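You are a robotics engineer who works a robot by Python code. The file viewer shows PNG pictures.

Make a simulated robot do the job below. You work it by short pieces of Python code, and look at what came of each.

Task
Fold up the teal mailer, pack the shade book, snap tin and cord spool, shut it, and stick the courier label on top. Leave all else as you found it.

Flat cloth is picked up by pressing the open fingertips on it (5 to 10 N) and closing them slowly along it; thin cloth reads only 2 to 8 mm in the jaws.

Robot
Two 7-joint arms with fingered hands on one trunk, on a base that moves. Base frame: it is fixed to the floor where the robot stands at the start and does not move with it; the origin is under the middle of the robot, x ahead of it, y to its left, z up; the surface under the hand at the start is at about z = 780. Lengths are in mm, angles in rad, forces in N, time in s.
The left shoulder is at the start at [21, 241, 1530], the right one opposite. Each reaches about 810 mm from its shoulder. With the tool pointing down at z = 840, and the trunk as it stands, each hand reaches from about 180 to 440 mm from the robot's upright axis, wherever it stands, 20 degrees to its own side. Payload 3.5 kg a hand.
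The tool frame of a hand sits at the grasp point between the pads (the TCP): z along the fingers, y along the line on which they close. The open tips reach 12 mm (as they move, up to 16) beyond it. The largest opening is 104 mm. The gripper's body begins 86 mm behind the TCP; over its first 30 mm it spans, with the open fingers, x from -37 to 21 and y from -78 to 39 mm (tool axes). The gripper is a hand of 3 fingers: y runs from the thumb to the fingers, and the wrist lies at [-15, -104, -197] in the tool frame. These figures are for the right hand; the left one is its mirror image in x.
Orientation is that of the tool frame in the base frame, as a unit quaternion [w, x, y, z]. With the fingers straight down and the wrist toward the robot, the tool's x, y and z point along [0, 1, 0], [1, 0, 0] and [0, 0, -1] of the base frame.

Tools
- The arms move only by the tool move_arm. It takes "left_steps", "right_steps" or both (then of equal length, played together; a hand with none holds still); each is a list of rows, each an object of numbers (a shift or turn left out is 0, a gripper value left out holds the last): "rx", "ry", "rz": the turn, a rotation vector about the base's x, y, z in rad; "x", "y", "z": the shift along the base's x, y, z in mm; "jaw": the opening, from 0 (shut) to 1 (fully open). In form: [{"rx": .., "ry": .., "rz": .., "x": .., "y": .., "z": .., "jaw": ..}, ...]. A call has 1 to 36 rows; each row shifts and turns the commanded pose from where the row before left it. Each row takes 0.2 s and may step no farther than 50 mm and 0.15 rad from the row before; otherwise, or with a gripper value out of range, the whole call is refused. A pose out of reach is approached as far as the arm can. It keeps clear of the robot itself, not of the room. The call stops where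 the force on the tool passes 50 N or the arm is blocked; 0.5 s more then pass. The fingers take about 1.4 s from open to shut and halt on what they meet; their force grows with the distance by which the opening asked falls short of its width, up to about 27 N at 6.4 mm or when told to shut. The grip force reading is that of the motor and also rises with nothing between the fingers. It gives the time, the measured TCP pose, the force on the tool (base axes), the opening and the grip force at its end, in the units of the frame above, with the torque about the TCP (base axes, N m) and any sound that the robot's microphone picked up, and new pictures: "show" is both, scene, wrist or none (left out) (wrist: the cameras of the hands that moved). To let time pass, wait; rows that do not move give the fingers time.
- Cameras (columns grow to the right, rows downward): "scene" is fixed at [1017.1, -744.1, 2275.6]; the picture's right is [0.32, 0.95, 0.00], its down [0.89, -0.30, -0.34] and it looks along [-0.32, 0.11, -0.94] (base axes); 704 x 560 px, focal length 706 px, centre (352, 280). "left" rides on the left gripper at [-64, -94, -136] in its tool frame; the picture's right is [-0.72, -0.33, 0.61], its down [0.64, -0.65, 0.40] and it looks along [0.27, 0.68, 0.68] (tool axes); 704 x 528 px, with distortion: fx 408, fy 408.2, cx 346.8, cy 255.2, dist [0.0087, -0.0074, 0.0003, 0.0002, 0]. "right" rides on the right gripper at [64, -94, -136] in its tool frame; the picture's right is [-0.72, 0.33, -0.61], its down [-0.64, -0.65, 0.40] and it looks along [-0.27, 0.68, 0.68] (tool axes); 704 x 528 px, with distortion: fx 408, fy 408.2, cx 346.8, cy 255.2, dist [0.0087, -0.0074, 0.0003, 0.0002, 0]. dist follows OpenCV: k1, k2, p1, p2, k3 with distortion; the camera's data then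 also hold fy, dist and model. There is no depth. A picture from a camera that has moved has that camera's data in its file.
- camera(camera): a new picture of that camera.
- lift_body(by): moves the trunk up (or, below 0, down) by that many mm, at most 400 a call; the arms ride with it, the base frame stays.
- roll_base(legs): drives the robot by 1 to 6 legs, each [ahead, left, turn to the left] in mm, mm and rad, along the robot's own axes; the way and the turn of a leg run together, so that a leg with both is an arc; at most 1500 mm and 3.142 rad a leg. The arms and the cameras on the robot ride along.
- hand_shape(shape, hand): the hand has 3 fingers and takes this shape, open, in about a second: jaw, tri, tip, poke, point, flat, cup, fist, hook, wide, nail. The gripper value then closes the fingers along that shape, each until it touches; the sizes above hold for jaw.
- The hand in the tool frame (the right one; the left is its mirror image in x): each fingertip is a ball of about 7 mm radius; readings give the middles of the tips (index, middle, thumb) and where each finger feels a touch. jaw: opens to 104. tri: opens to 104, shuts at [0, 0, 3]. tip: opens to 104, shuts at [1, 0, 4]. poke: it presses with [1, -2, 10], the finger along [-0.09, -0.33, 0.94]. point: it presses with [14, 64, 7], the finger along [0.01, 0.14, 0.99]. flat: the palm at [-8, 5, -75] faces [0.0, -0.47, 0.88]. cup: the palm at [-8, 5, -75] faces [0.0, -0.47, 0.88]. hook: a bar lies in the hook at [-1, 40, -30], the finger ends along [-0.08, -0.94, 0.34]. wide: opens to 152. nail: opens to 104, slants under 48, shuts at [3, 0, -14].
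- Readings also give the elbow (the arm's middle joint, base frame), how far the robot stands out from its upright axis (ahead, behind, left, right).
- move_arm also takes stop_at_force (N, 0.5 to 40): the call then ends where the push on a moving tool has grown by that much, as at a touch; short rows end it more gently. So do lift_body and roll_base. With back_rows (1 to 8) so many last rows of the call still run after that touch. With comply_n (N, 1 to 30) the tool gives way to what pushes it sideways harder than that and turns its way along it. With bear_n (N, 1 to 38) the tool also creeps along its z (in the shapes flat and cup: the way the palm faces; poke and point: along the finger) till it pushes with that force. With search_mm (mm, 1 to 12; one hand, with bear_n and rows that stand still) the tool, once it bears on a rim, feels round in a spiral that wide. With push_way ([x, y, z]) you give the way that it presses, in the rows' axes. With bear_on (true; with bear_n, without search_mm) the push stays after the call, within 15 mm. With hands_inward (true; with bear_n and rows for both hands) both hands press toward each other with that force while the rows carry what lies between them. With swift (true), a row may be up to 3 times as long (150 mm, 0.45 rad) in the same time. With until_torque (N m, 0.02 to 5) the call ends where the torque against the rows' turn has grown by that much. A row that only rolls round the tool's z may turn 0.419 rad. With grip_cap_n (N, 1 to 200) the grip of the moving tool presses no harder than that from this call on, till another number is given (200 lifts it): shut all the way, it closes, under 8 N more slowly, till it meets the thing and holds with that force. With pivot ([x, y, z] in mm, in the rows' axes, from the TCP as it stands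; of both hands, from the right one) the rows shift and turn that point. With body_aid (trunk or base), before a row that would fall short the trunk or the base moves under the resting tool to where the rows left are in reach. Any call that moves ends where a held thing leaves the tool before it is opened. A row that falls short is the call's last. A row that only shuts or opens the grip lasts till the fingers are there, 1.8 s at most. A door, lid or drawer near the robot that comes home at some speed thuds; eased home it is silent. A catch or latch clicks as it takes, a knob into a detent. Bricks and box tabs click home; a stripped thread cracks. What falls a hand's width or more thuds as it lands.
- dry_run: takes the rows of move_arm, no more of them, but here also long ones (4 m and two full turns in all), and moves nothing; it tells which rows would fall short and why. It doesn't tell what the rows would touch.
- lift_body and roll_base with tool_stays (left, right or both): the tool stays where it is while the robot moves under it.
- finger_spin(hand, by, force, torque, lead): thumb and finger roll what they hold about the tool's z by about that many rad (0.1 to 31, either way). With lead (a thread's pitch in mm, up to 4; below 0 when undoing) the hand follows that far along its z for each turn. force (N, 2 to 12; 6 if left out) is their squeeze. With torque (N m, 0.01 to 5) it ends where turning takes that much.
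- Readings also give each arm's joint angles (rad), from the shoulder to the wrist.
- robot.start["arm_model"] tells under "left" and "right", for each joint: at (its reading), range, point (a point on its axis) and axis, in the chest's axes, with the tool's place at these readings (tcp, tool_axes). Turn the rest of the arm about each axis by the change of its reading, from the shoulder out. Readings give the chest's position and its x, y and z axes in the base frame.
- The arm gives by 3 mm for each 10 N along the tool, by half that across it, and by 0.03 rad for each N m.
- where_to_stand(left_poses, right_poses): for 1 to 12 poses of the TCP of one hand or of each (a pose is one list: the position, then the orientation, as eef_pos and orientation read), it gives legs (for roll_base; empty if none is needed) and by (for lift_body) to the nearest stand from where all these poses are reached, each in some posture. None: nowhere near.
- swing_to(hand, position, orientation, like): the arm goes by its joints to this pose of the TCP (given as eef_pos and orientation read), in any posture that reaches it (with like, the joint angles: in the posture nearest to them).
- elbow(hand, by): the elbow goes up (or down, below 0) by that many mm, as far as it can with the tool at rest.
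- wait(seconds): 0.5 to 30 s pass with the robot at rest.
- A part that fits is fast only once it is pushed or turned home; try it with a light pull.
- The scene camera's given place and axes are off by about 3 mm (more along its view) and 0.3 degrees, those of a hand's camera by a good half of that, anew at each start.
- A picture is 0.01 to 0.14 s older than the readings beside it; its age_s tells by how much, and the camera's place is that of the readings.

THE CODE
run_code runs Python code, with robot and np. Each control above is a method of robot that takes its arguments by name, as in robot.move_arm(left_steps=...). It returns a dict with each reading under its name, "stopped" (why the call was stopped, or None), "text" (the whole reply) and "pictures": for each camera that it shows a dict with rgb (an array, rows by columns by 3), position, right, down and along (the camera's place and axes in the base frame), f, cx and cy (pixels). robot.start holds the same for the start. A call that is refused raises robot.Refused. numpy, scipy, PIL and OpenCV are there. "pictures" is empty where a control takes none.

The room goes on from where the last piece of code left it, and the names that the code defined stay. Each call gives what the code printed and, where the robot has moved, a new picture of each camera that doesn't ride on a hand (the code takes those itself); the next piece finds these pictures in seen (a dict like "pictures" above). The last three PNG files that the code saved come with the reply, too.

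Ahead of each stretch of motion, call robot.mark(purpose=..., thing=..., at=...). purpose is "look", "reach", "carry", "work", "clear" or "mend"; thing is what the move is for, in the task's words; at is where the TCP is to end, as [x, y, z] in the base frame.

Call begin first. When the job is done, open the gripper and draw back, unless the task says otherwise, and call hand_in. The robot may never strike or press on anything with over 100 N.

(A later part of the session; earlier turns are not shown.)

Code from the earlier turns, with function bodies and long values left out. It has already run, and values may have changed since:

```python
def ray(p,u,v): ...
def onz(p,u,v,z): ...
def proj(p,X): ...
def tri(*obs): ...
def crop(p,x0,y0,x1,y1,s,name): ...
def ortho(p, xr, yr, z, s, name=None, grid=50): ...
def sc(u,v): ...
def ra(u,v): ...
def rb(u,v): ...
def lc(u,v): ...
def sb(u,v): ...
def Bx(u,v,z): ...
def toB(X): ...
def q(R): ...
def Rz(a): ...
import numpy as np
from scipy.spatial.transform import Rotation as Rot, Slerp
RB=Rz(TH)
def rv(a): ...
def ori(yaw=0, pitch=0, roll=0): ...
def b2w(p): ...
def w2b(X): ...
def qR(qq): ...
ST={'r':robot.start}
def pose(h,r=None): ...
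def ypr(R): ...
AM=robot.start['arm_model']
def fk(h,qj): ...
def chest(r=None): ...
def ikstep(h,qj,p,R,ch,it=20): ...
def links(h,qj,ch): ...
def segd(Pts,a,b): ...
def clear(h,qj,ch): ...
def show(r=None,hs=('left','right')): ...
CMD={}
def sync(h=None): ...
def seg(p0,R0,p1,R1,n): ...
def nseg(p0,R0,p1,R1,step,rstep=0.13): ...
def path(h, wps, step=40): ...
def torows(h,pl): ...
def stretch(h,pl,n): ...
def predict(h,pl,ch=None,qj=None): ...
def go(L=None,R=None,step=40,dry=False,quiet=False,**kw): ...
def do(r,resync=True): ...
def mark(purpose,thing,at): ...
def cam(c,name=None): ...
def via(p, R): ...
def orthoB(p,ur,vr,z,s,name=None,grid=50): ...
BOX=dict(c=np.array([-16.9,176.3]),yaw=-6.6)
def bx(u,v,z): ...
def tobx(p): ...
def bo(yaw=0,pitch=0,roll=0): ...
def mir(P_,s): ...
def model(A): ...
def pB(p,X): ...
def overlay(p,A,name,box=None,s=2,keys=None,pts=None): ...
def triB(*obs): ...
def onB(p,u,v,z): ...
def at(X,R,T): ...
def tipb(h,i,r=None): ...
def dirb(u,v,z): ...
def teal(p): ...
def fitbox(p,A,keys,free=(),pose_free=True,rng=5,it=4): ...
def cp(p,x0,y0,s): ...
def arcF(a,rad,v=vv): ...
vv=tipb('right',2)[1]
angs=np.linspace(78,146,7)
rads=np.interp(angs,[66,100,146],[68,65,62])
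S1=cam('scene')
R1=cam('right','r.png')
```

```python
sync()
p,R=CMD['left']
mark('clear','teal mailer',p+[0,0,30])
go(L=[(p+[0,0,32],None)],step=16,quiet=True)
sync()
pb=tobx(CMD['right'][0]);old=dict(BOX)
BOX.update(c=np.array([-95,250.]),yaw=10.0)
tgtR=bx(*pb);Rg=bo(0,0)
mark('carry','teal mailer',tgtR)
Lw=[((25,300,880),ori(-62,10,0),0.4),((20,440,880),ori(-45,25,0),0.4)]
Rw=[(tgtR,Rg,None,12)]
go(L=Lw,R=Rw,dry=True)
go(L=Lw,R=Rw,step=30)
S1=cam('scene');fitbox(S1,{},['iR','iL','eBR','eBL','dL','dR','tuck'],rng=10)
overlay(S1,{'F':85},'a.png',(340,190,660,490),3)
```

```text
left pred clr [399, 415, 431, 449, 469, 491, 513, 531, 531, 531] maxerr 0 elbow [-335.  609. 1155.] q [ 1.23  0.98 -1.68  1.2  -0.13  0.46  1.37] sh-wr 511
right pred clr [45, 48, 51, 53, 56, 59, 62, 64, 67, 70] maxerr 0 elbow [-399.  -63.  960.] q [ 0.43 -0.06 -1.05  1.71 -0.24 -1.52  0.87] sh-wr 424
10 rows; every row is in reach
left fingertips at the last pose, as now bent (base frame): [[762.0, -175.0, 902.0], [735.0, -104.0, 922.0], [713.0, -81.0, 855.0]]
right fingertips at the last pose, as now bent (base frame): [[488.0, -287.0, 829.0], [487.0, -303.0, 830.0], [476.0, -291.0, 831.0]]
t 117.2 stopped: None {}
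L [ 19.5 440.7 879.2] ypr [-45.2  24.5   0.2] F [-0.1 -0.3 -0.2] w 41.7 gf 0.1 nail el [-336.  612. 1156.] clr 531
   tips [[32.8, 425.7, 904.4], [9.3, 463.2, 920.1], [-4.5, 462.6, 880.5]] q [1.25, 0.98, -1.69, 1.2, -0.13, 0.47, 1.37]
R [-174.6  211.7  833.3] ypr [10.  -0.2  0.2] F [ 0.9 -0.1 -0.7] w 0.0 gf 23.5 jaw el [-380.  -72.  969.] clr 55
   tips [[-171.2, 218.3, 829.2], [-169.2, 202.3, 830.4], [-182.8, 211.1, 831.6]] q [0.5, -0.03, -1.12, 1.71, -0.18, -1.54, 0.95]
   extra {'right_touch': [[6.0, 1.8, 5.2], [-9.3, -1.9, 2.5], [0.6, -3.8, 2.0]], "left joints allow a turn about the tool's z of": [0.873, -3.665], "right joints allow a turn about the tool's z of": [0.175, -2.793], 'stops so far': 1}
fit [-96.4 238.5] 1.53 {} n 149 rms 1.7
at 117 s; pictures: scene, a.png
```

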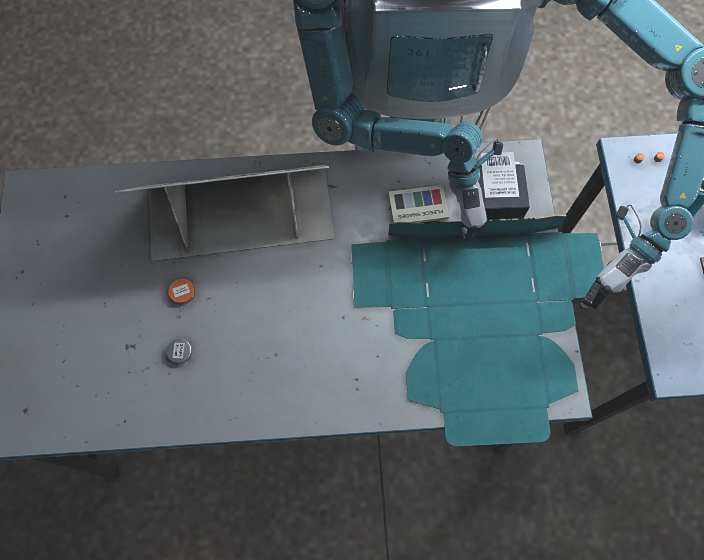

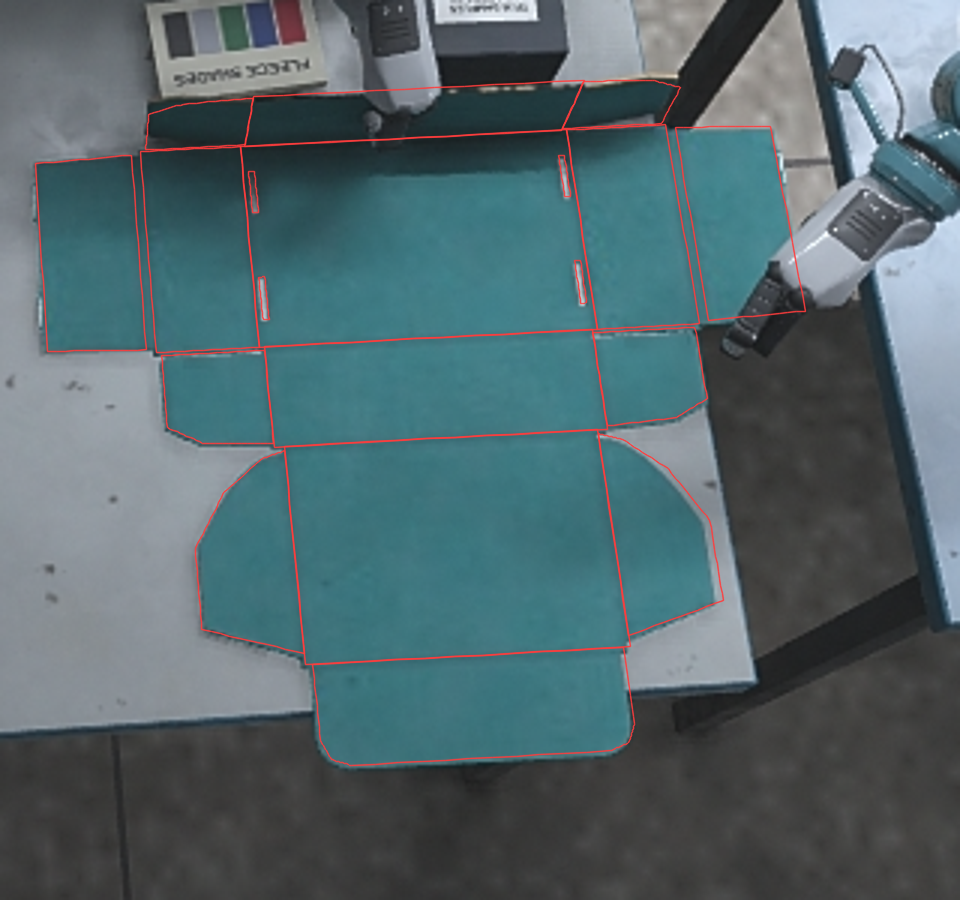

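```python
fitbox(S1,{},['iR','iL','eBR','eBL','dL','dR','tuck'],rng=4)
p,R=CMD['right']
mark('carry','teal mailer',p)
go(R=[(p+[0,1,0],Rz(np.radians(4.5))@R),(p+[0,2,0],Rz(np.radians(9.5))@R),(None,None)])
S1=cam('scene');BOX['yaw']+=8;BOX['c']=BOX['c']+[2,13];fitbox(S1,{},['iR','iL','eBR','eBL','dL','dR','tuck'],rng=9,it=6);fitbox(S1,{},['iR','iL','eBR','eBL','dL','dR','tuck'],rng=3)
overlay(S1,{'F':85},'a.png',(340,190,660,490),3);print(bx(240,168,781),bx(230,186,781),bx(288,186,781))
```

```text
fit [-93.9 238.2] 1.22 {} n 174 rms 0.77
t 117.9 stopped: None {}
R [-174.6  212.   832.4] ypr [19.3 -0.   0. ] F [ 0.  -1.1  0. ] w 0.0 gf 24.1 jaw el [-375.  -88.  971.] clr 46
   tips [[-172.0, 218.2, 827.5], [-168.0, 204.1, 830.1], [-182.8, 211.1, 830.1]] q [0.52, 0.02, -1.13, 1.74, -0.08, -1.45, 0.83]
   extra {'right_touch': [[6.5, 2.1, 5.7], [-9.1, -3.4, 2.7], [0.0, -2.6, 2.7]], "right joints allow a turn about the tool's z of": [0.349, -2.618], 'stops so far': 1}
fit [-95.7 241.7] 2.72 {} n 159 rms 1.0
fit [-95.7 241.7] 2.65 {} n 174 rms 0.66
[136.26311653 420.62000957 781.        ] [125.44104433 438.13807891 781.        ] [183.37893647 440.82148258 781.        ]
at 118 s; pictures: scene, a.png
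```

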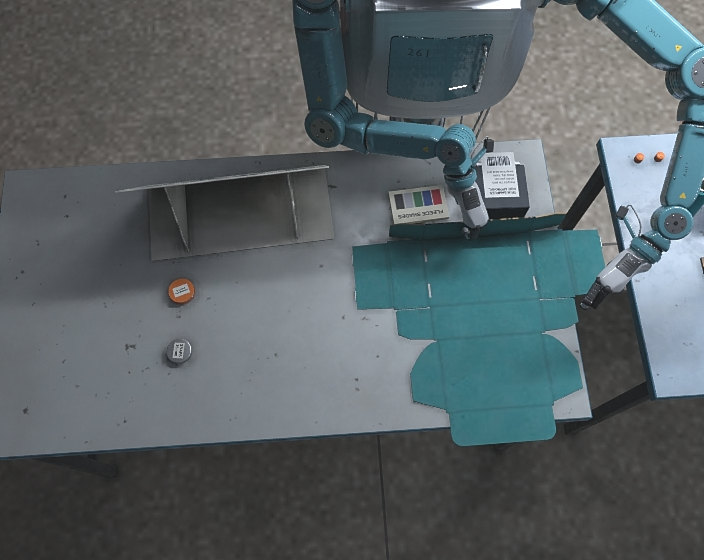

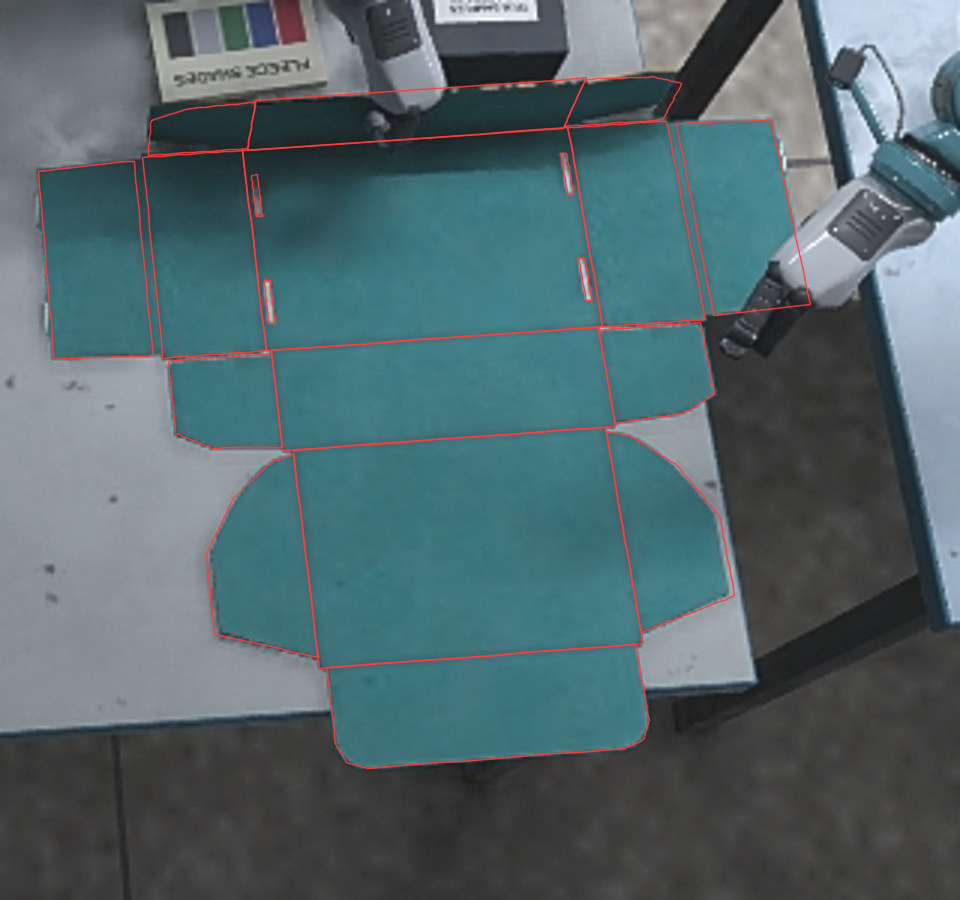

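```python
sync()
TL=np.array(ST['r']['left_fingertips'][2])
def chs(u,z,t): return (np.array([u,134,z]),rv([0,t,0]))
for ch in (chs(-515,1200,0.14),chs(-500,1180,0.18),chs(-485,1170,0.22)):
    p,R=CMD['right']
    qr=predict('right',[(p,ori(10),None)]*3,ch);print('   ',links('right',qr,ch)['sh'].round())
    Rl=ori(-40,28);Rl=rv(np.radians(-15)*np.array([0.766,-0.643,0]))@Rl
    for Rl in (ori(-40,28),ori(-40,28,20),ori(-30,28,20)):
        ql=predict('left',path('left',[(at((108,456,770),Rl,TL),Rl)]),ch)
Rp=ori(0,28)
go(L=[(at((14,517,800),Rp,TL),Rp),(at((14,517,760),Rp,TL),Rp),(at((-37,520,760),Rp,TL),Rp)],dry=True)
```

```text
right pred clr [27, 27, 27] maxerr 0 elbow [-366.  -65.  927.] q [ 0.54 -0.05 -1.11  1.84 -0.18 -1.68  0.91] sh-wr 398
    [-495. -106. 1197.]
left pred clr [512, 512, 507, 512] maxerr 1091 elbow [-763.  242. 1146.] q [-1.15 -0.4  -2.57  0.03 -2.86 -2.01 -3.  ] sh-wr 581
left pred clr [512, 512, 512, 498] maxerr 0 elbow [-261.  481. 1038.] q [ 1.09  0.45 -1.31  0.38 -0.14  0.58  0.85] sh-wr 581
left pred clr [512, 512, 512, 508] maxerr 0 elbow [-283.  510. 1028.] q [ 1.    0.55 -1.18  0.69 -0.19  0.23  0.89] sh-wr 565
right pred clr [12, 12, 12] maxerr 0 elbow [-353.  -59.  905.] q [ 0.58 -0.07 -1.11  1.92 -0.2  -1.77  0.9 ] sh-wr 381
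    [-480. -106. 1176.]
left pred clr [500, 500, 500, 480] maxerr 9 elbow [-229.  461. 1031.] q [ 1.22  0.38 -1.53  0.11 -0.06  0.89  1.26] sh-wr 582
left pred clr [500, 500, 500, 500] maxerr 0 elbow [-273.  537. 1027.] q [ 1.1   0.66 -1.32  0.79 -0.18  0.38  0.94] sh-wr 558
left pred clr [500, 500, 500, 500] maxerr 0 elbow [-286.  544. 1018.] q [ 1.03  0.68 -1.22  0.95 -0.27  0.11  1.03] sh-wr 542
right pred clr [5, 5, 5] maxerr 0 elbow [-344.  -55.  893.] q [ 0.6  -0.09 -1.13  1.97 -0.23 -1.83  0.89] sh-wr 369
    [-465. -106. 1166.]
left pred clr [491, 491, 491, 491] maxerr 0 elbow [-238.  525. 1033.] q [ 1.26  0.61 -1.53  0.57 -0.07  0.67  1.28] sh-wr 573
left pred clr [491, 491, 491, 491] maxerr 0 elbow [-273.  560. 1022.] q [ 1.12  0.75 -1.32  0.97 -0.21  0.29  0.98] sh-wr 540
left pred clr [491, 491, 491, 491] maxerr 0 elbow [-284.  564. 1015.] q [ 1.06  0.77 -1.25  1.1  -0.31  0.03  1.11] sh-wr 524
left pred clr [531, 531, 531, 531, 531, 531, 531, 531, 531, 531] maxerr 0 elbow [-443.  557. 1003.] q [ 0.25  0.68 -0.45  1.28 -0.3  -0.16  1.09] sh-wr 500
10 rows; every row is in reach
left fingertips at the last pose, as now bent (base frame): [[756.0, -51.0, 788.0], [717.0, -28.0, 802.0], [708.0, -36.0, 762.0]]
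at 118 s; pictures: scene
```

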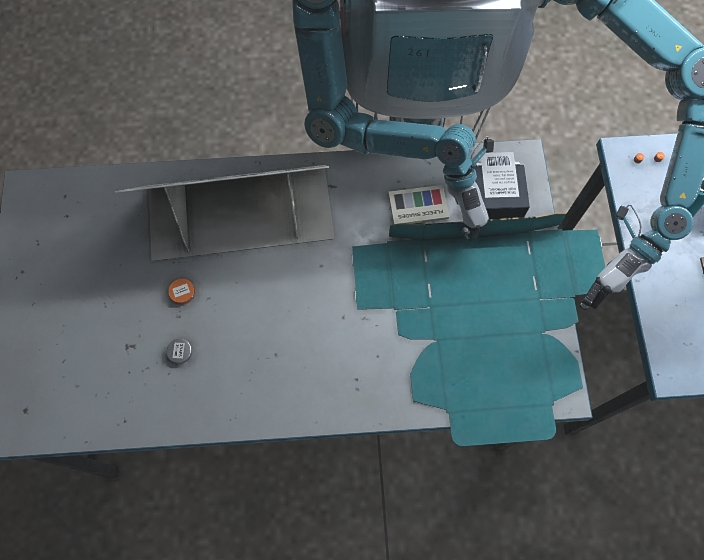

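```python
mark('reach','teal mailer',at((14,517,760),Rp,TL))
do(robot.roll_base(legs=[[0,0,-0.27]],tool_stays='both'));print(chest()[0],ST['r']['robot x, y, heading'])
S1=cam('scene');fitbox(S1,{},['iR','iL','eBR','eBL','dL','dR','tuck'],rng=4)
print(bx(76,272,781))
go(L=[(at((14,517,800),Rp,TL),Rp),(at((14,517,760),Rp,TL),Rp),(at((-37,520,760),Rp,TL),Rp)],dry=True)
```

```text
t 120.7 stopped: None {}
L [ 17.9 440.9 879. ] ypr [-45.4  25.   -0. ] F [-0.5 -0.4 -0.4] w 41.7 gf 0.1 nail el [-312.  618. 1188.] clr 485
   tips [[31.1, 426.1, 904.3], [7.5, 463.8, 919.6], [-6.1, 462.9, 880.1]] q [0.87, 1.41, -1.44, 1.44, 0.23, 0.44, 1.03]
R [-174.6  212.4  832.4] ypr [19.3  0.1 -0.1] F [-0.8  0.4  1.1] w 0.0 gf 24.2 jaw el [-416.  -71.  988.] clr 95
   tips [[-171.5, 219.6, 828.2], [-167.3, 202.3, 829.8], [-182.9, 210.0, 830.0]] q [0.58, -0.19, -1.24, 1.51, -0.01, -1.33, 0.72]
   extra {'right_touch': [[6.7, 0.6, 4.0], [-10.3, -2.1, 2.1], [-0.7, -3.1, 2.2]], 'stops so far': 1}
[-529.3406081   125.49087863 1242.2       ] [88.3, -247.3, -0.57]
fit [-99.7 249. ] 7.67 {} n 162 rms 0.68
[-60.68569985 528.75298063 781.        ]
left pred clr [485, 485, 485, 485, 485, 485, 485, 485, 485, 485] maxerr 0 elbow [-360.  605. 1097.] q [ 0.06  1.15 -0.79  1.44  2.11  0.56 -0.7 ] sh-wr 475
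10 rows; every row is in reach
left fingertips at the last pose, as now bent (base frame): [[756.0, -52.0, 786.0], [717.0, -29.0, 801.0], [708.0, -37.0, 761.0]]
at 121 s; pictures: scene
```

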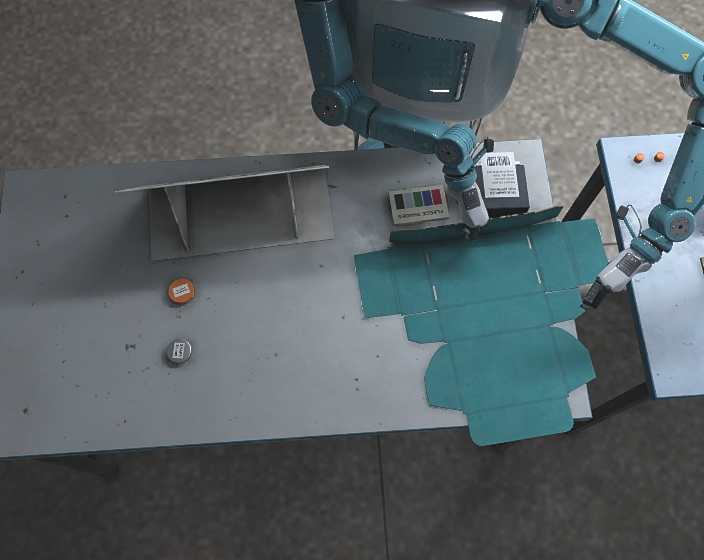

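```python
fitbox(S1,{},['iR','iL','eBR','eBL','dL','dR','tuck'],rng=3)
overlay(S1,{'F':85},'a.png',(340,180,660,480),3)
def Rbx(): return Rz(np.radians(BOX['yaw']))
def backpose(th,r=156,vb=172):
    yw=np.interp(th,[0,45,90,135],[-64,-88,-98,-100]);ro=np.interp(th,[0,45,90,135],[10,20,42,70])
    R=Rbx()@rv([0,-np.radians(ro),0])@ori(yw,30)
    X=bx(81+r*np.cos(np.radians(th)),vb,781.2+r*np.sin(np.radians(th)))
    return at(X,R,TL),R,X
p0,R0_,X0=backpose(-4.5);print(X0)
hd=R0_@np.array([0,0.87,0.5]);hd[2]=0;hd/=np.linalg.norm(hd);print(hd)
sync()
Lw=[(p0-hd*30+[0,0,40],R0_),(p0-hd*30,R0_),(p0,R0_)]+[backpose(t,156,np.interp(t,[0,25],[172,167]))[:2] for t in np.arange(4,129,7.75)]
go(L=Lw,dry=True,step=45);
ql=ST['r']['left_joint angles']
for i,(p_,R_,j) in enumerate(path('left',Lw,45)):
    ql,e=ikstep('left',ql,p_,R_,chest());Lk=links('left',ql,chest())
    if i%3==0: print(i,ql.round(2),Lk['el'].round(),Lk['wr'].round(),Lk['cam'].round(),round(e))
```

```text
fit [-99.7 249. ] 7.68 {} n 162 rms 0.68
[111.73272055 451.02461042 768.96038107]
[ 0.54922196 -0.83567651  0.        ]
left pred clr [485, 485, 485, 485, 485, 485, 485, 485, 485, 485, 485, 485, 485, 485, 485, 485, 485, 485, 485, 485, 485, 485] maxerr 1230 elbow [-737.  296. 1178.] q [-1.15 -0.4  -2.57  0.03 -2.86 -2.01  3.  ] sh-wr 581
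22 rows; left hand would fall short: row 3, 4, 5 (row 3: the arm is stretched; short by 23.0 mm and 0.052 rad; another posture of the arm reaches the last pose; with body_aid the robot looks for a place from which the rows are in reach)
left fingertips at the last pose, as now bent (base frame): [[544.0, -155.0, 909.0], [547.0, -113.0, 930.0], [580.0, -111.0, 905.0]]
0 [ 0.87  1.24 -1.43  1.15  0.22  0.62  0.96] [-286.  594. 1154.] [-65. 590. 982.] [-98. 511. 929.] 0
3 [-1.15 -0.4  -2.57  0.03 -2.86 -2.01  3.  ] [-737.  296. 1178.] [-997.  265. 1081.] [-1036.   271.  1174.] 1196
6 [-1.15 -0.4  -2.57  0.03 -2.86 -2.01  3.  ] [-737.  296. 1178.] [-997.  265. 1081.] [-1036.   271.  1174.] 1207
9 [-1.15 -0.4  -2.57  0.03 -2.86 -2.01  3.  ] [-737.  296. 1178.] [-997.  265. 1081.] [-1036.   271.  1174.] 1157
12 [-1.15 -0.4  -2.57  0.03 -2.86 -2.01  3.  ] [-737.  296. 1178.] [-997.  265. 1081.] [-1036.   271.  1174.] 1096
15 [-1.15 -0.4  -2.57  0.03 -2.86 -2.01  3.  ] [-737.  296. 1178.] [-997.  265. 1081.] [-1036.   271.  1174.] 1032
18 [-1.15 -0.4  -2.57  0.03 -2.86 -2.01  3.  ] [-737.  296. 1178.] [-997.  265. 1081.] [-1036.   271.  1174.] 974
21 [-1.15 -0.4  -2.57  0.03 -2.86 -2.01  3.  ] [-737.  296. 1178.] [-997.  265. 1081.] [-1036.   271.  1174.] 933
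at 121 s; pictures: scene, a.png
```

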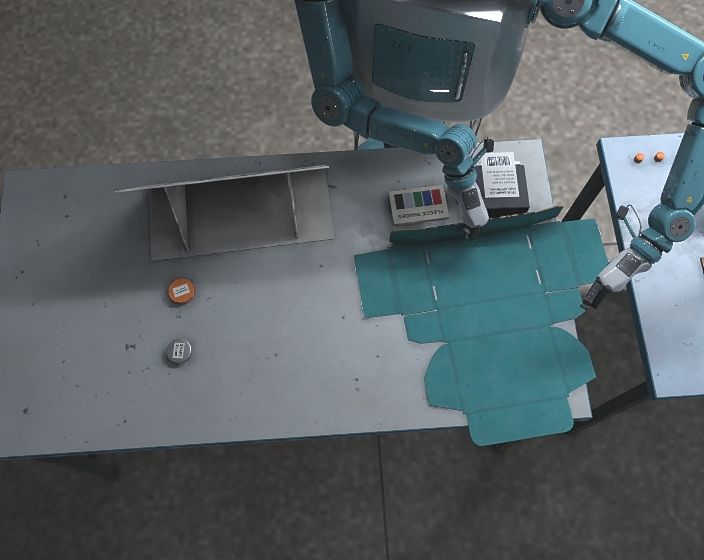

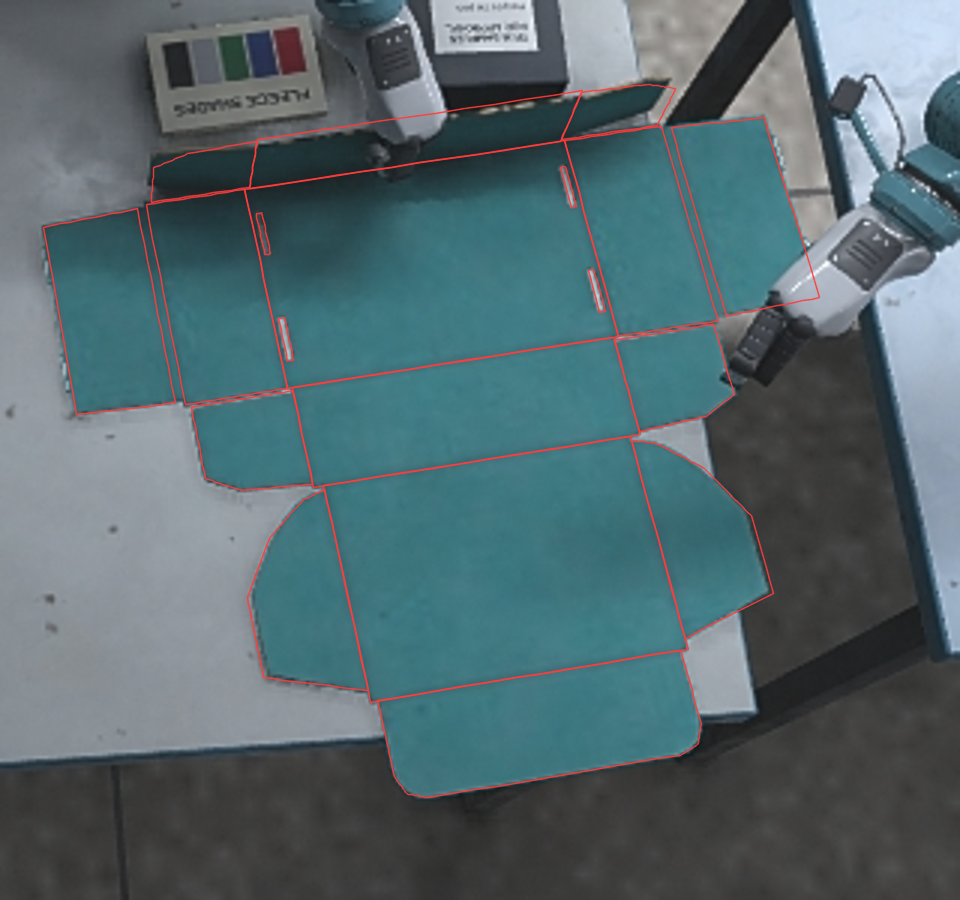

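```python
def ikstep(h,qj,p,R,ch,it=40):
    c,A=ch;pc=A.T@(p-c);Rc=A.T@R;qj=np.array(qj,float);rg=np.array(AM[h]['range'])
    for k in range(it):
        t,Rt,pts,ax=fk(h,qj)
        e=np.r_[(pc-t)/300,Rot.from_matrix(Rc@Rt.T).as_rotvec()]
        if np.linalg.norm(e)<3e-4:break
        J=np.vstack([np.cross(ax,t-pts).T/300,ax.T])
        dq=J.T@np.linalg.solve(J@J.T+6e-3*np.eye(6),e);dq*=min(1,0.15/(np.abs(dq).max()+1e-9))
        qj=np.clip(qj+dq,rg[:,0],rg[:,1])
    return qj,np.linalg.norm(e[:3])*300
mark('reach','teal mailer',bx(-88,-25,795))
do(robot.lift_body(by=-60,tool_stays='both'));print(chest())
S1=cam('scene');fitbox(S1,{},['iR','iL','eBR','eBL','dL','dR','tuck'],rng=6)
print(tobx(CMD['right'][0]),bx(237,172,770))
Rh=ori(13,-2)
go(R=[(bx(-87,-25,800),Rh,1.0)],dry=True,step=8)
```

```text
t 122.3 stopped: None {}
L [ 17.5 441.5 880.5] ypr [-45.4  25.   -0. ] F [ 0.4  0.3 -0.1] w 41.7 gf 0.1 nail el [-328.  632. 1162.] clr 454
   tips [[30.7, 426.7, 905.8], [7.1, 464.4, 921.1], [-6.5, 463.5, 881.6]] q [0.99, 1.57, -1.41, 1.64, 0.04, 0.39, 1.26]
R [-174.6  213.2  833. ] ypr [19.1  0.3 -0. ] F [-0.2 -0.2  0.9] w 0.0 gf 23.6 jaw el [-390.  -65.  929.] clr 52
   tips [[-171.5, 220.4, 828.8], [-167.4, 203.1, 830.4], [-182.6, 210.8, 830.0]] q [0.64, -0.22, -1.22, 1.68, -0.01, -1.54, 0.69]
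   extra {'right_touch': [[7.0, 1.2, 4.0], [-9.8, -1.1, 2.8], [0.0, -4.0, 2.1]], 'stops so far': 1}
(array([-513.27153375,  119.87974241, 1182.8       ]), array([[ 9.52756655e-01,  2.69051272e-01,  1.40884979e-01],
       [-2.66192519e-01,  9.63162304e-01, -3.94089165e-02],
       [-1.46300000e-01,  1.00000000e-04,  9.89200000e-01]]))
fit [-103.6  254.6] 12.59 {} n 155 rms 1.06
[-78.30145037 -24.90472362 833.        ] [ 90.17390468 474.08163879 770.        ]
right pred clr [54, 56, 58, 60, 62] maxerr 0 elbow [-407.  -60.  924.] q [ 0.59 -0.23 -1.24  1.6  -0.09 -1.53  0.79] sh-wr 445
5 rows; every row is in reach
right fingertips at the last pose, as now bent (base frame): [[481.0, -283.0, 796.0], [478.0, -300.0, 797.0], [467.0, -288.0, 798.0]]
at 122 s; pictures: scene
```

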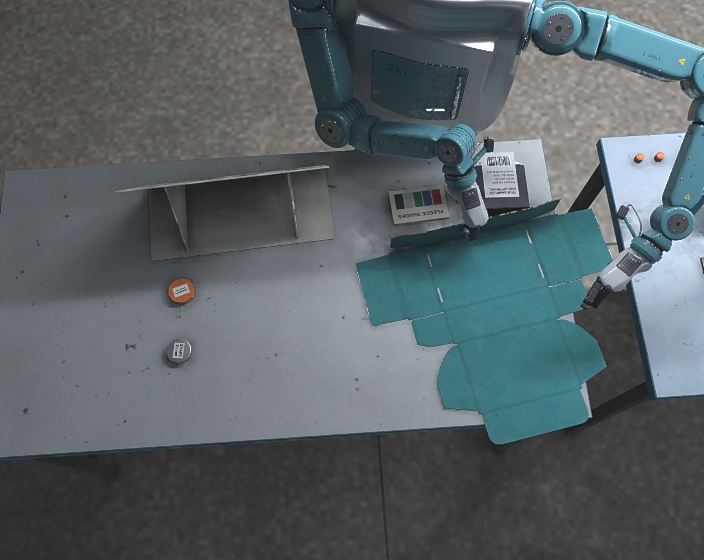

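```python
Rh=ori(15,-2)
mark('work','teal mailer',bx(-86,-25,794))
go(R=[(bx(-84,-25,830),ori(17,0),0.6,10),(bx(-86,-25,822),Rh,1.0,3),(bx(-86,-25,802),Rh,1.0,7)],quiet=True)
r=go(R=[(bx(-86,-25,788),None)],step=5,stop_at_force=5,quiet=True)
p,R=CMD['right']
r=go(R=[(p,None)]*5,bear_n=22,push_way=[0,0,-1],bear_on=True)
S1=cam('scene');fitbox(S1,{},['iR','iL','eBR','eBL','dL','dR','tuck'],rng=5);fitbox(S1,{},['iR','iL','eBR','eBL','dL','dR','tuck'],rng=3)
print([tipb('right',i) for i in range(3)])
overlay(S1,{'F':85},'a.png',(340,180,660,480),3);R1=cam('right','r.png')
```

```text
t 126.8 stopped: None {}
R [-181.1  212.7  793.7] ypr [15.   0.7  0.1] F [-6.1 -4.8 23.5] w 103.5 gf 0.0 jaw el [-365.  -92.  949.] clr 31
   tips [[-125.2, 233.5, 791.1], [-122.9, 215.8, 790.4], [-237.8, 197.1, 790.3]] q [0.79, -0.16, -1.44, 1.6, 0.07, -1.46, 1.02]
   extra {'left_mean force': [0.14, -0.01, 0.01], 'right_mean force': [-3.94, -1.31, 16.17], 'right_still pressing with': 22, 'right_touch': [None, [-10.1, 60.0, 11.4], None], "right joints allow a turn about the tool's z of": [0.175, -1.92], 'stops so far': 1}
fit [-107.2  251.5] 10.55 {} n 163 rms 0.89
fit [-107.3  251.7] 10.51 {} n 154 rms 0.7
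[array([-20.9, -14.7, 791.1]), array([-21.8, -32.5, 790.4]), array([-138.3,  -29.9,  790.3])]
at 127 s; pictures: scene, a.png, r.png
```

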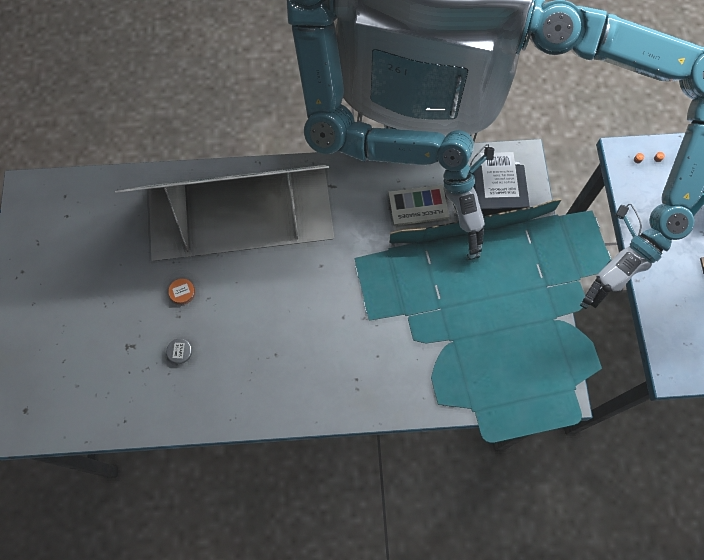

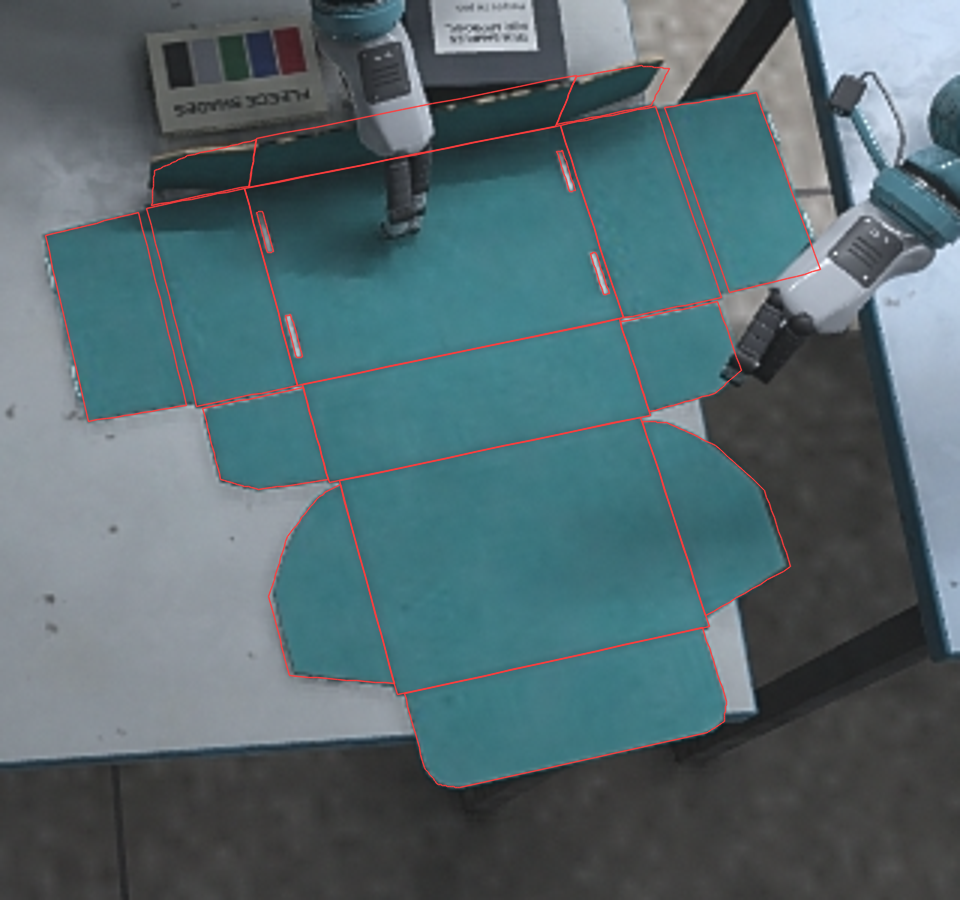

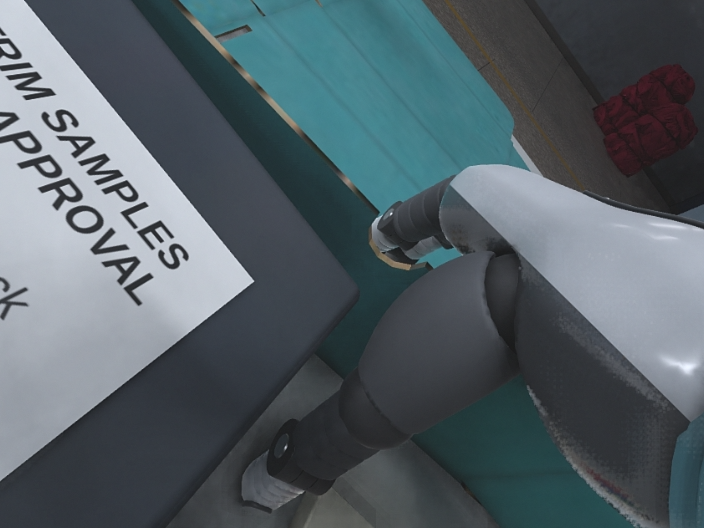

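```python
def backpose(th,r=158,vb=170):
    yw=np.interp(th,[0,45,90,135],[-74,-90,-98,-100]);ro=np.interp(th,[0,45,90,135],[8,20,42,70])
    R=Rbx()@rv([0,-np.radians(ro),0])@ori(yw,30)
    X=bx(81+r*np.cos(np.radians(th)),vb,781.2+r*np.sin(np.radians(th)))
    return at(X,R,TL),R,X
p0,R0_,X0=backpose(-4.5);print(X0)
hd=R0_@np.array([0,0.87,0.5]);hd[2]=0;hd/=np.linalg.norm(hd)
sync('left')
Lw=[(p0-hd*32+[0,0,35],R0_),(p0-hd*32,R0_),(p0,R0_)]+[backpose(t,158,np.interp(t,[0,25],[170,165]))[:2] for t in np.arange(4,129,7.75)]
go(L=Lw,dry=True,step=45);
ql=ST['r']['left_joint angles']
for i,(p_,R_,j) in enumerate(path('left',Lw,45)):
    ql,e=ikstep('left',ql,p_,R_,chest());Lk=links('left',ql,chest())
    if i%3==0: print(i,ql.round(2),Lk['el'].round(),Lk['wr'].round(),Lk['cam'].round(),round(e))
mark('reach','lid of the mailer',p0)
go(L=Lw[:1]+[(p0-hd*32,R0_,None,18)],step=35)
L1=cam('left');overlay(L1,{},'a.png',None,1.5,keys=['dL','eBL','lid'],pts=[X0+[0,0,12]])
```

```text
[ 96.16554133 462.38768202 768.80346288]
left pred clr [455, 455, 455, 455, 454, 454, 454, 455, 455, 455, 455, 455, 455, 455, 455, 455, 455, 455, 455, 455, 455, 455] maxerr 15 elbow [-439.  649. 1192.] q [ 1.41  1.95 -2.15  2.2   0.3   0.54 -0.66] sh-wr 314
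22 rows; left hand would fall short: row 3, 4 (row 3: the arm is stretched; short by 6.0 mm and 0.017 rad; another posture of the arm reaches the last pose; with body_aid the robot looks for a place from which the rows are in reach)
left fingertips at the last pose, as now bent (base frame): [[531.0, -152.0, 909.0], [532.0, -110.0, 930.0], [565.0, -106.0, 905.0]]
0 [ 0.98  1.43 -1.42  1.37  0.07  0.61  1.13] [-297.  615. 1136.] [-63. 598. 983.] [-100.  520.  931.] 0
3 [ 0.98  0.85 -1.39  0.28  0.    1.27  0.92] [-214.  501. 1035.] [ -5. 624. 895.] [-49. 554. 837.] 15
6 [ 1.1   0.79 -1.42  0.2  -0.07  1.36  0.94] [-193.  482. 1049.] [ 27. 606. 929.] [-21. 541. 868.] 0
9 [ 1.15  1.17 -1.44  0.92 -0.13  1.11  0.92] [-240.  570. 1106.] [ 12. 602. 989.] [-38. 547. 920.] 0
12 [ 1.15  1.43 -1.42  1.37 -0.17  0.95  0.82] [-292.  614. 1146.] [ -37.  591. 1034.] [-80. 546. 955.] 0
15 [ 1.11  1.67 -1.45  1.76 -0.09  0.77  0.54] [-348.  638. 1184.] [-109.  576. 1054.] [-139.  539.  965.] 0
18 [ 1.17  1.86 -1.67  2.06  0.1   0.61  0.02] [-399.  647. 1208.] [-193.  559. 1041.] [-203.  529.  945.] 0
21 [ 1.41  1.95 -2.15  2.2   0.3   0.54 -0.66] [-439.  649. 1192.] [-272.  543.  994.] [-258.  519.  898.] 0
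t 128.5 stopped: None {}
L [ 93.6 461.6 810.1] ypr [-62.7  31.8   7.5] F [-0.3  0.3 -0.9] w 41.7 gf 0.0 nail el [-205.  502. 1048.] clr 455
   tips [[97.2, 444.8, 837.2], [84.0, 488.5, 848.5], [77.7, 489.9, 807.1]] q [1.04, 0.86, -1.4, 0.25, -0.03, 1.33, 0.99]
   extra {'left hand out of reach, approached as far as the arm can': 'row 4 (row 4: the arm is stretched; short by 5.0 mm and 0.017 rad)', 'right_still pressing with': 22, 'right_touch': [None, [-9.4, 61.1, 11.2], None], "left joints allow a turn about the tool's z of": [0.0, 0.0], 'stops so far': 1}
at 128 s; pictures: scene, a.png
```

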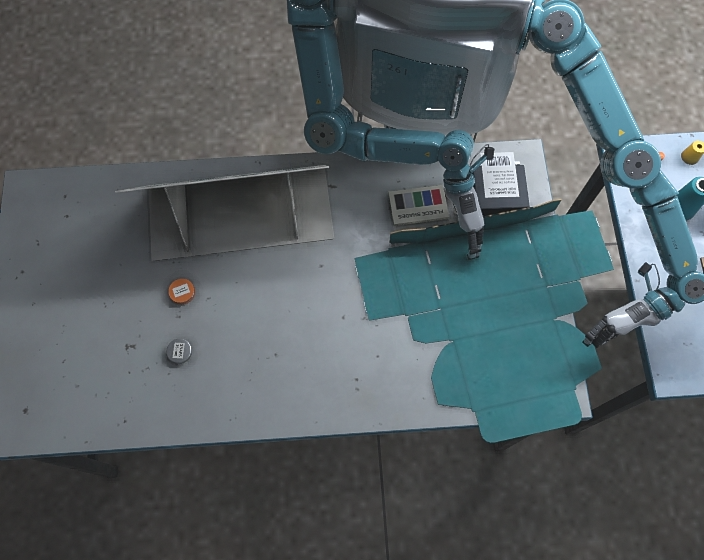

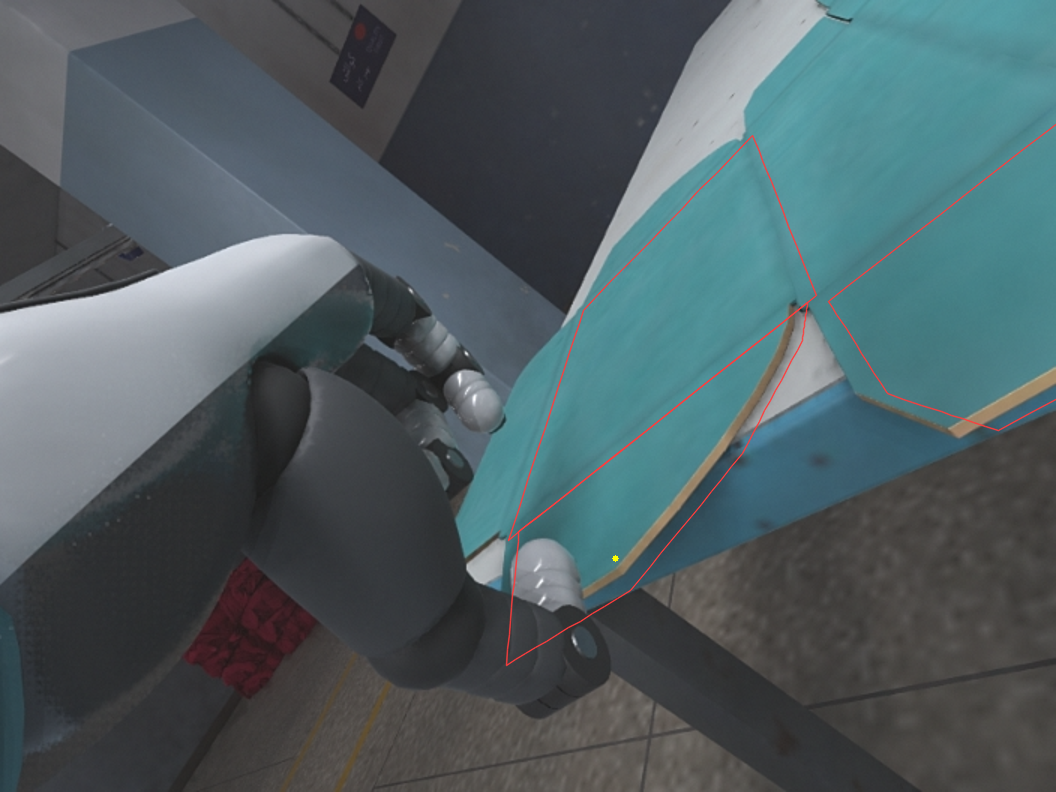

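```python
for uv in [(622,568),(583,590),(726,445),(672,503),(950,430)]: X=onB(L1,uv[0]/1.5,uv[1]/1.5,782);print(X.round(1),tobx(X).round(1))
for uv in [(740,437),(845,378)]: print(onB(L1,uv[0]/1.5,uv[1]/1.5,780).round(1))
sync('left');sh=links('left',ST['r']['left_joint angles'],chest())['sh'];print(sh)
for yw in (-74,-66,-58):
  for ro in (8,18,26):
    R=Rbx()@rv([0,-np.radians(ro),0])@ori(yw,28);X=bx(236,170,769)
    hd=R@np.array([0,0.87,0.5]);hd[2]=0;hd/=np.linalg.norm(hd)
    wr=at(X-hd*30,R,TL)+R@np.array([15,-104,-197]);idx=R@(np.array([-1.2,26.4,-14.2])-TL)
    print(yw,ro,round(np.linalg.norm(wr-sh)),'index dz',idx[2].round(1),'thumb axis',(R@np.array([0,0.87,0.5])).round(2))
```

```text
[ 89.8 468.6 782. ] [233.4 177.3 782. ]
[107.  470.7 782. ] [250.7 176.2 782. ]
[ 55.1 440.3 782. ] [194.1 155.8 782. ]
[ 73.4 452.5 782. ] [214.3 164.4 782. ]
[-3.000e-01  4.692e+02  7.820e+02] [144.9 194.3 782. ]
[ 52.4 437.2 780. ]
[ 20.4 436.5 780. ]
[-430.79850677  346.32402526 1179.8886    ]
-74 8 599 index dz 27.3 thumb axis [ 0.45 -0.9   0.01]
-74 18 587 index dz 28.6 thumb axis [ 0.44 -0.9   0.05]
-74 26 581 index dz 29.1 thumb axis [ 0.43 -0.9   0.09]
-66 8 578 index dz 28.2 thumb axis [ 0.57 -0.83  0.02]
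-66 18 570 index dz 30.6 thumb axis [ 0.56 -0.83  0.09]
-66 26 567 index dz 31.9 thumb axis [ 0.54 -0.83  0.15]
-58 8 558 index dz 29.0 thumb axis [ 0.68 -0.74  0.04]
-58 18 553 index dz 32.5 thumb axis [ 0.66 -0.74  0.13]
-58 26 553 index dz 34.5 thumb axis [ 0.64 -0.75  0.2 ]
at 128 s; pictures: none, as the robot has not moved
```

```python
def backpose(th,r=158,vb=168):
    yw=np.interp(th,[-5,10,45,90,135],[-60,-68,-90,-98,-100]);ro=np.interp(th,[0,45,90,135],[12,22,42,70])
    R=Rbx()@rv([0,-np.radians(ro),0])@ori(yw,28)
    X=bx(81+r*np.cos(np.radians(th)),vb,781.2+r*np.sin(np.radians(th)))
    return at(X,R,TL),R,X
p0,R0_,X0=backpose(-4.7);print(X0)
hd=R0_@np.array([0,0.87,0.5]);hd[2]=0;hd/=np.linalg.norm(hd)
Lw=[(p0-hd*32+[0,0,22],R0_),(p0-hd*32,R0_),(p0,R0_)]+[backpose(t,158,np.interp(t,[0,25],[168,163]))[:2] for t in np.arange(2,129,7)]
r=go(L=Lw,dry=True,step=45)
if 'every row' in r['text']:
    go(L=Lw[:3],step=11)
    L1=cam('left');overlay(L1,{},'a.png',None,1.5,keys=['dL','eBL','lid'])
```

```text
[ 96.48677276 460.41315251 768.25371564]
left pred clr [455, 455, 455, 455, 455, 455, 455, 455, 455, 455, 455, 455, 455, 455, 455, 455, 455, 455, 455, 455, 455, 455, 455] maxerr 0 elbow [-446.  649. 1187.] q [ 1.47  1.97 -2.19  2.23  0.3   0.48 -0.67] sh-wr 307
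23 rows; every row is in reach
left fingertips at the last pose, as now bent (base frame): [[533.0, -155.0, 908.0], [532.0, -114.0, 930.0], [565.0, -109.0, 905.0]]
t 130.4 stopped: None {}
L [118.9 437.2 773.6] ypr [-49.   33.8  10.2] F [-0.8  0.1 -0.4] w 41.7 gf 0.1 nail el [-235.  533. 1038.] clr 455
   tips [[124.7, 421.5, 801.0], [101.1, 460.9, 811.1], [97.0, 461.0, 769.4]] q [0.87, 0.95, -1.26, 0.65, 0.14, 0.84, 0.85]
   extra {'right_still pressing with': 22, 'right_touch': [None, [-9.7, 64.6, 9.7], None], "left joints allow a turn about the tool's z of": [0.175, -2.094], 'stops so far': 1}
at 130 s; pictures: scene, a.png
```

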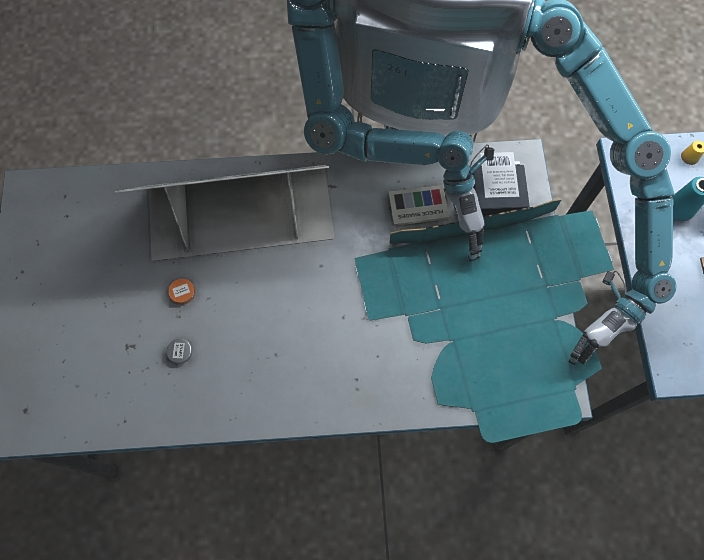

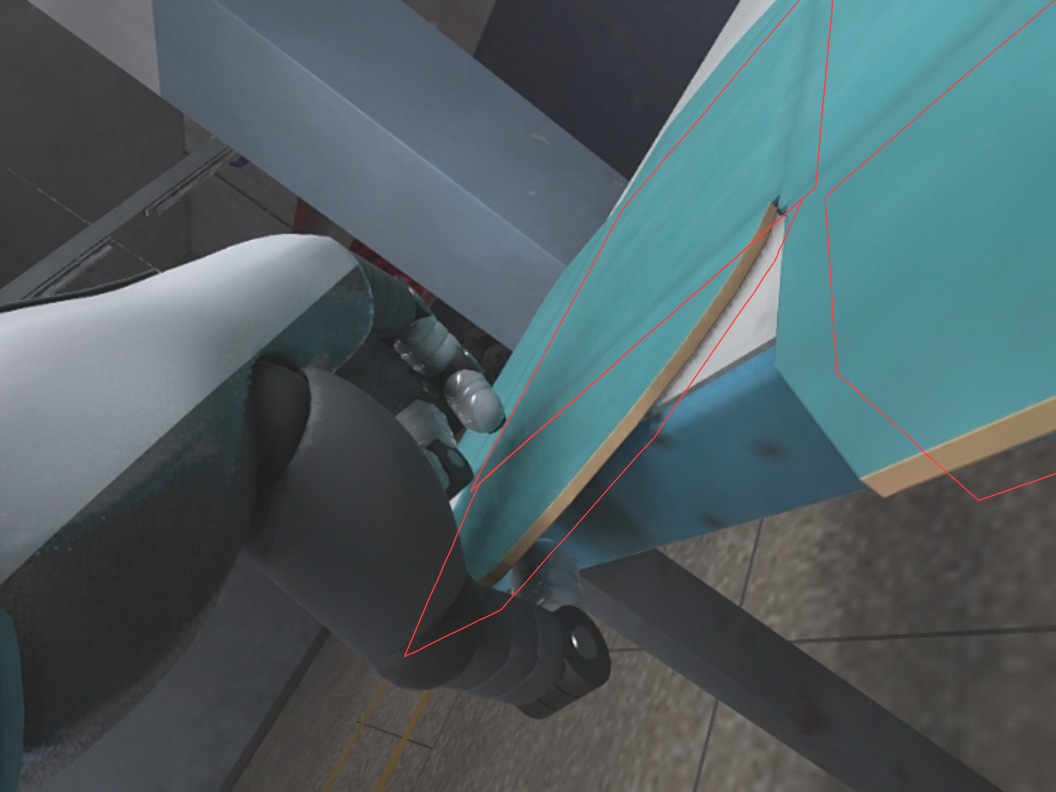

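```python
r=ST['r'];p,R=pose('left')
tips=[p+R@np.array(t) for t in r['left_fingertips']]
overlay(L1,None,'a.png',(250,200,450,480),4,pts=tips)
S1=cam('scene');overlay(S1,{},'b.png',(520,260,660,400),7,keys=['dL','eBL','lid','iL','oL'],pts=tips)
R1=cam('right');r2=ST['r'];p2,R2=pose('right');overlay(R1,None,'c.png',(220,180,460,528),3,pts=[p2+R2@np.array(t) for t in r['right_fingertips']])
```

```text
at 130 s; pictures: a.png, b.png, c.png
```

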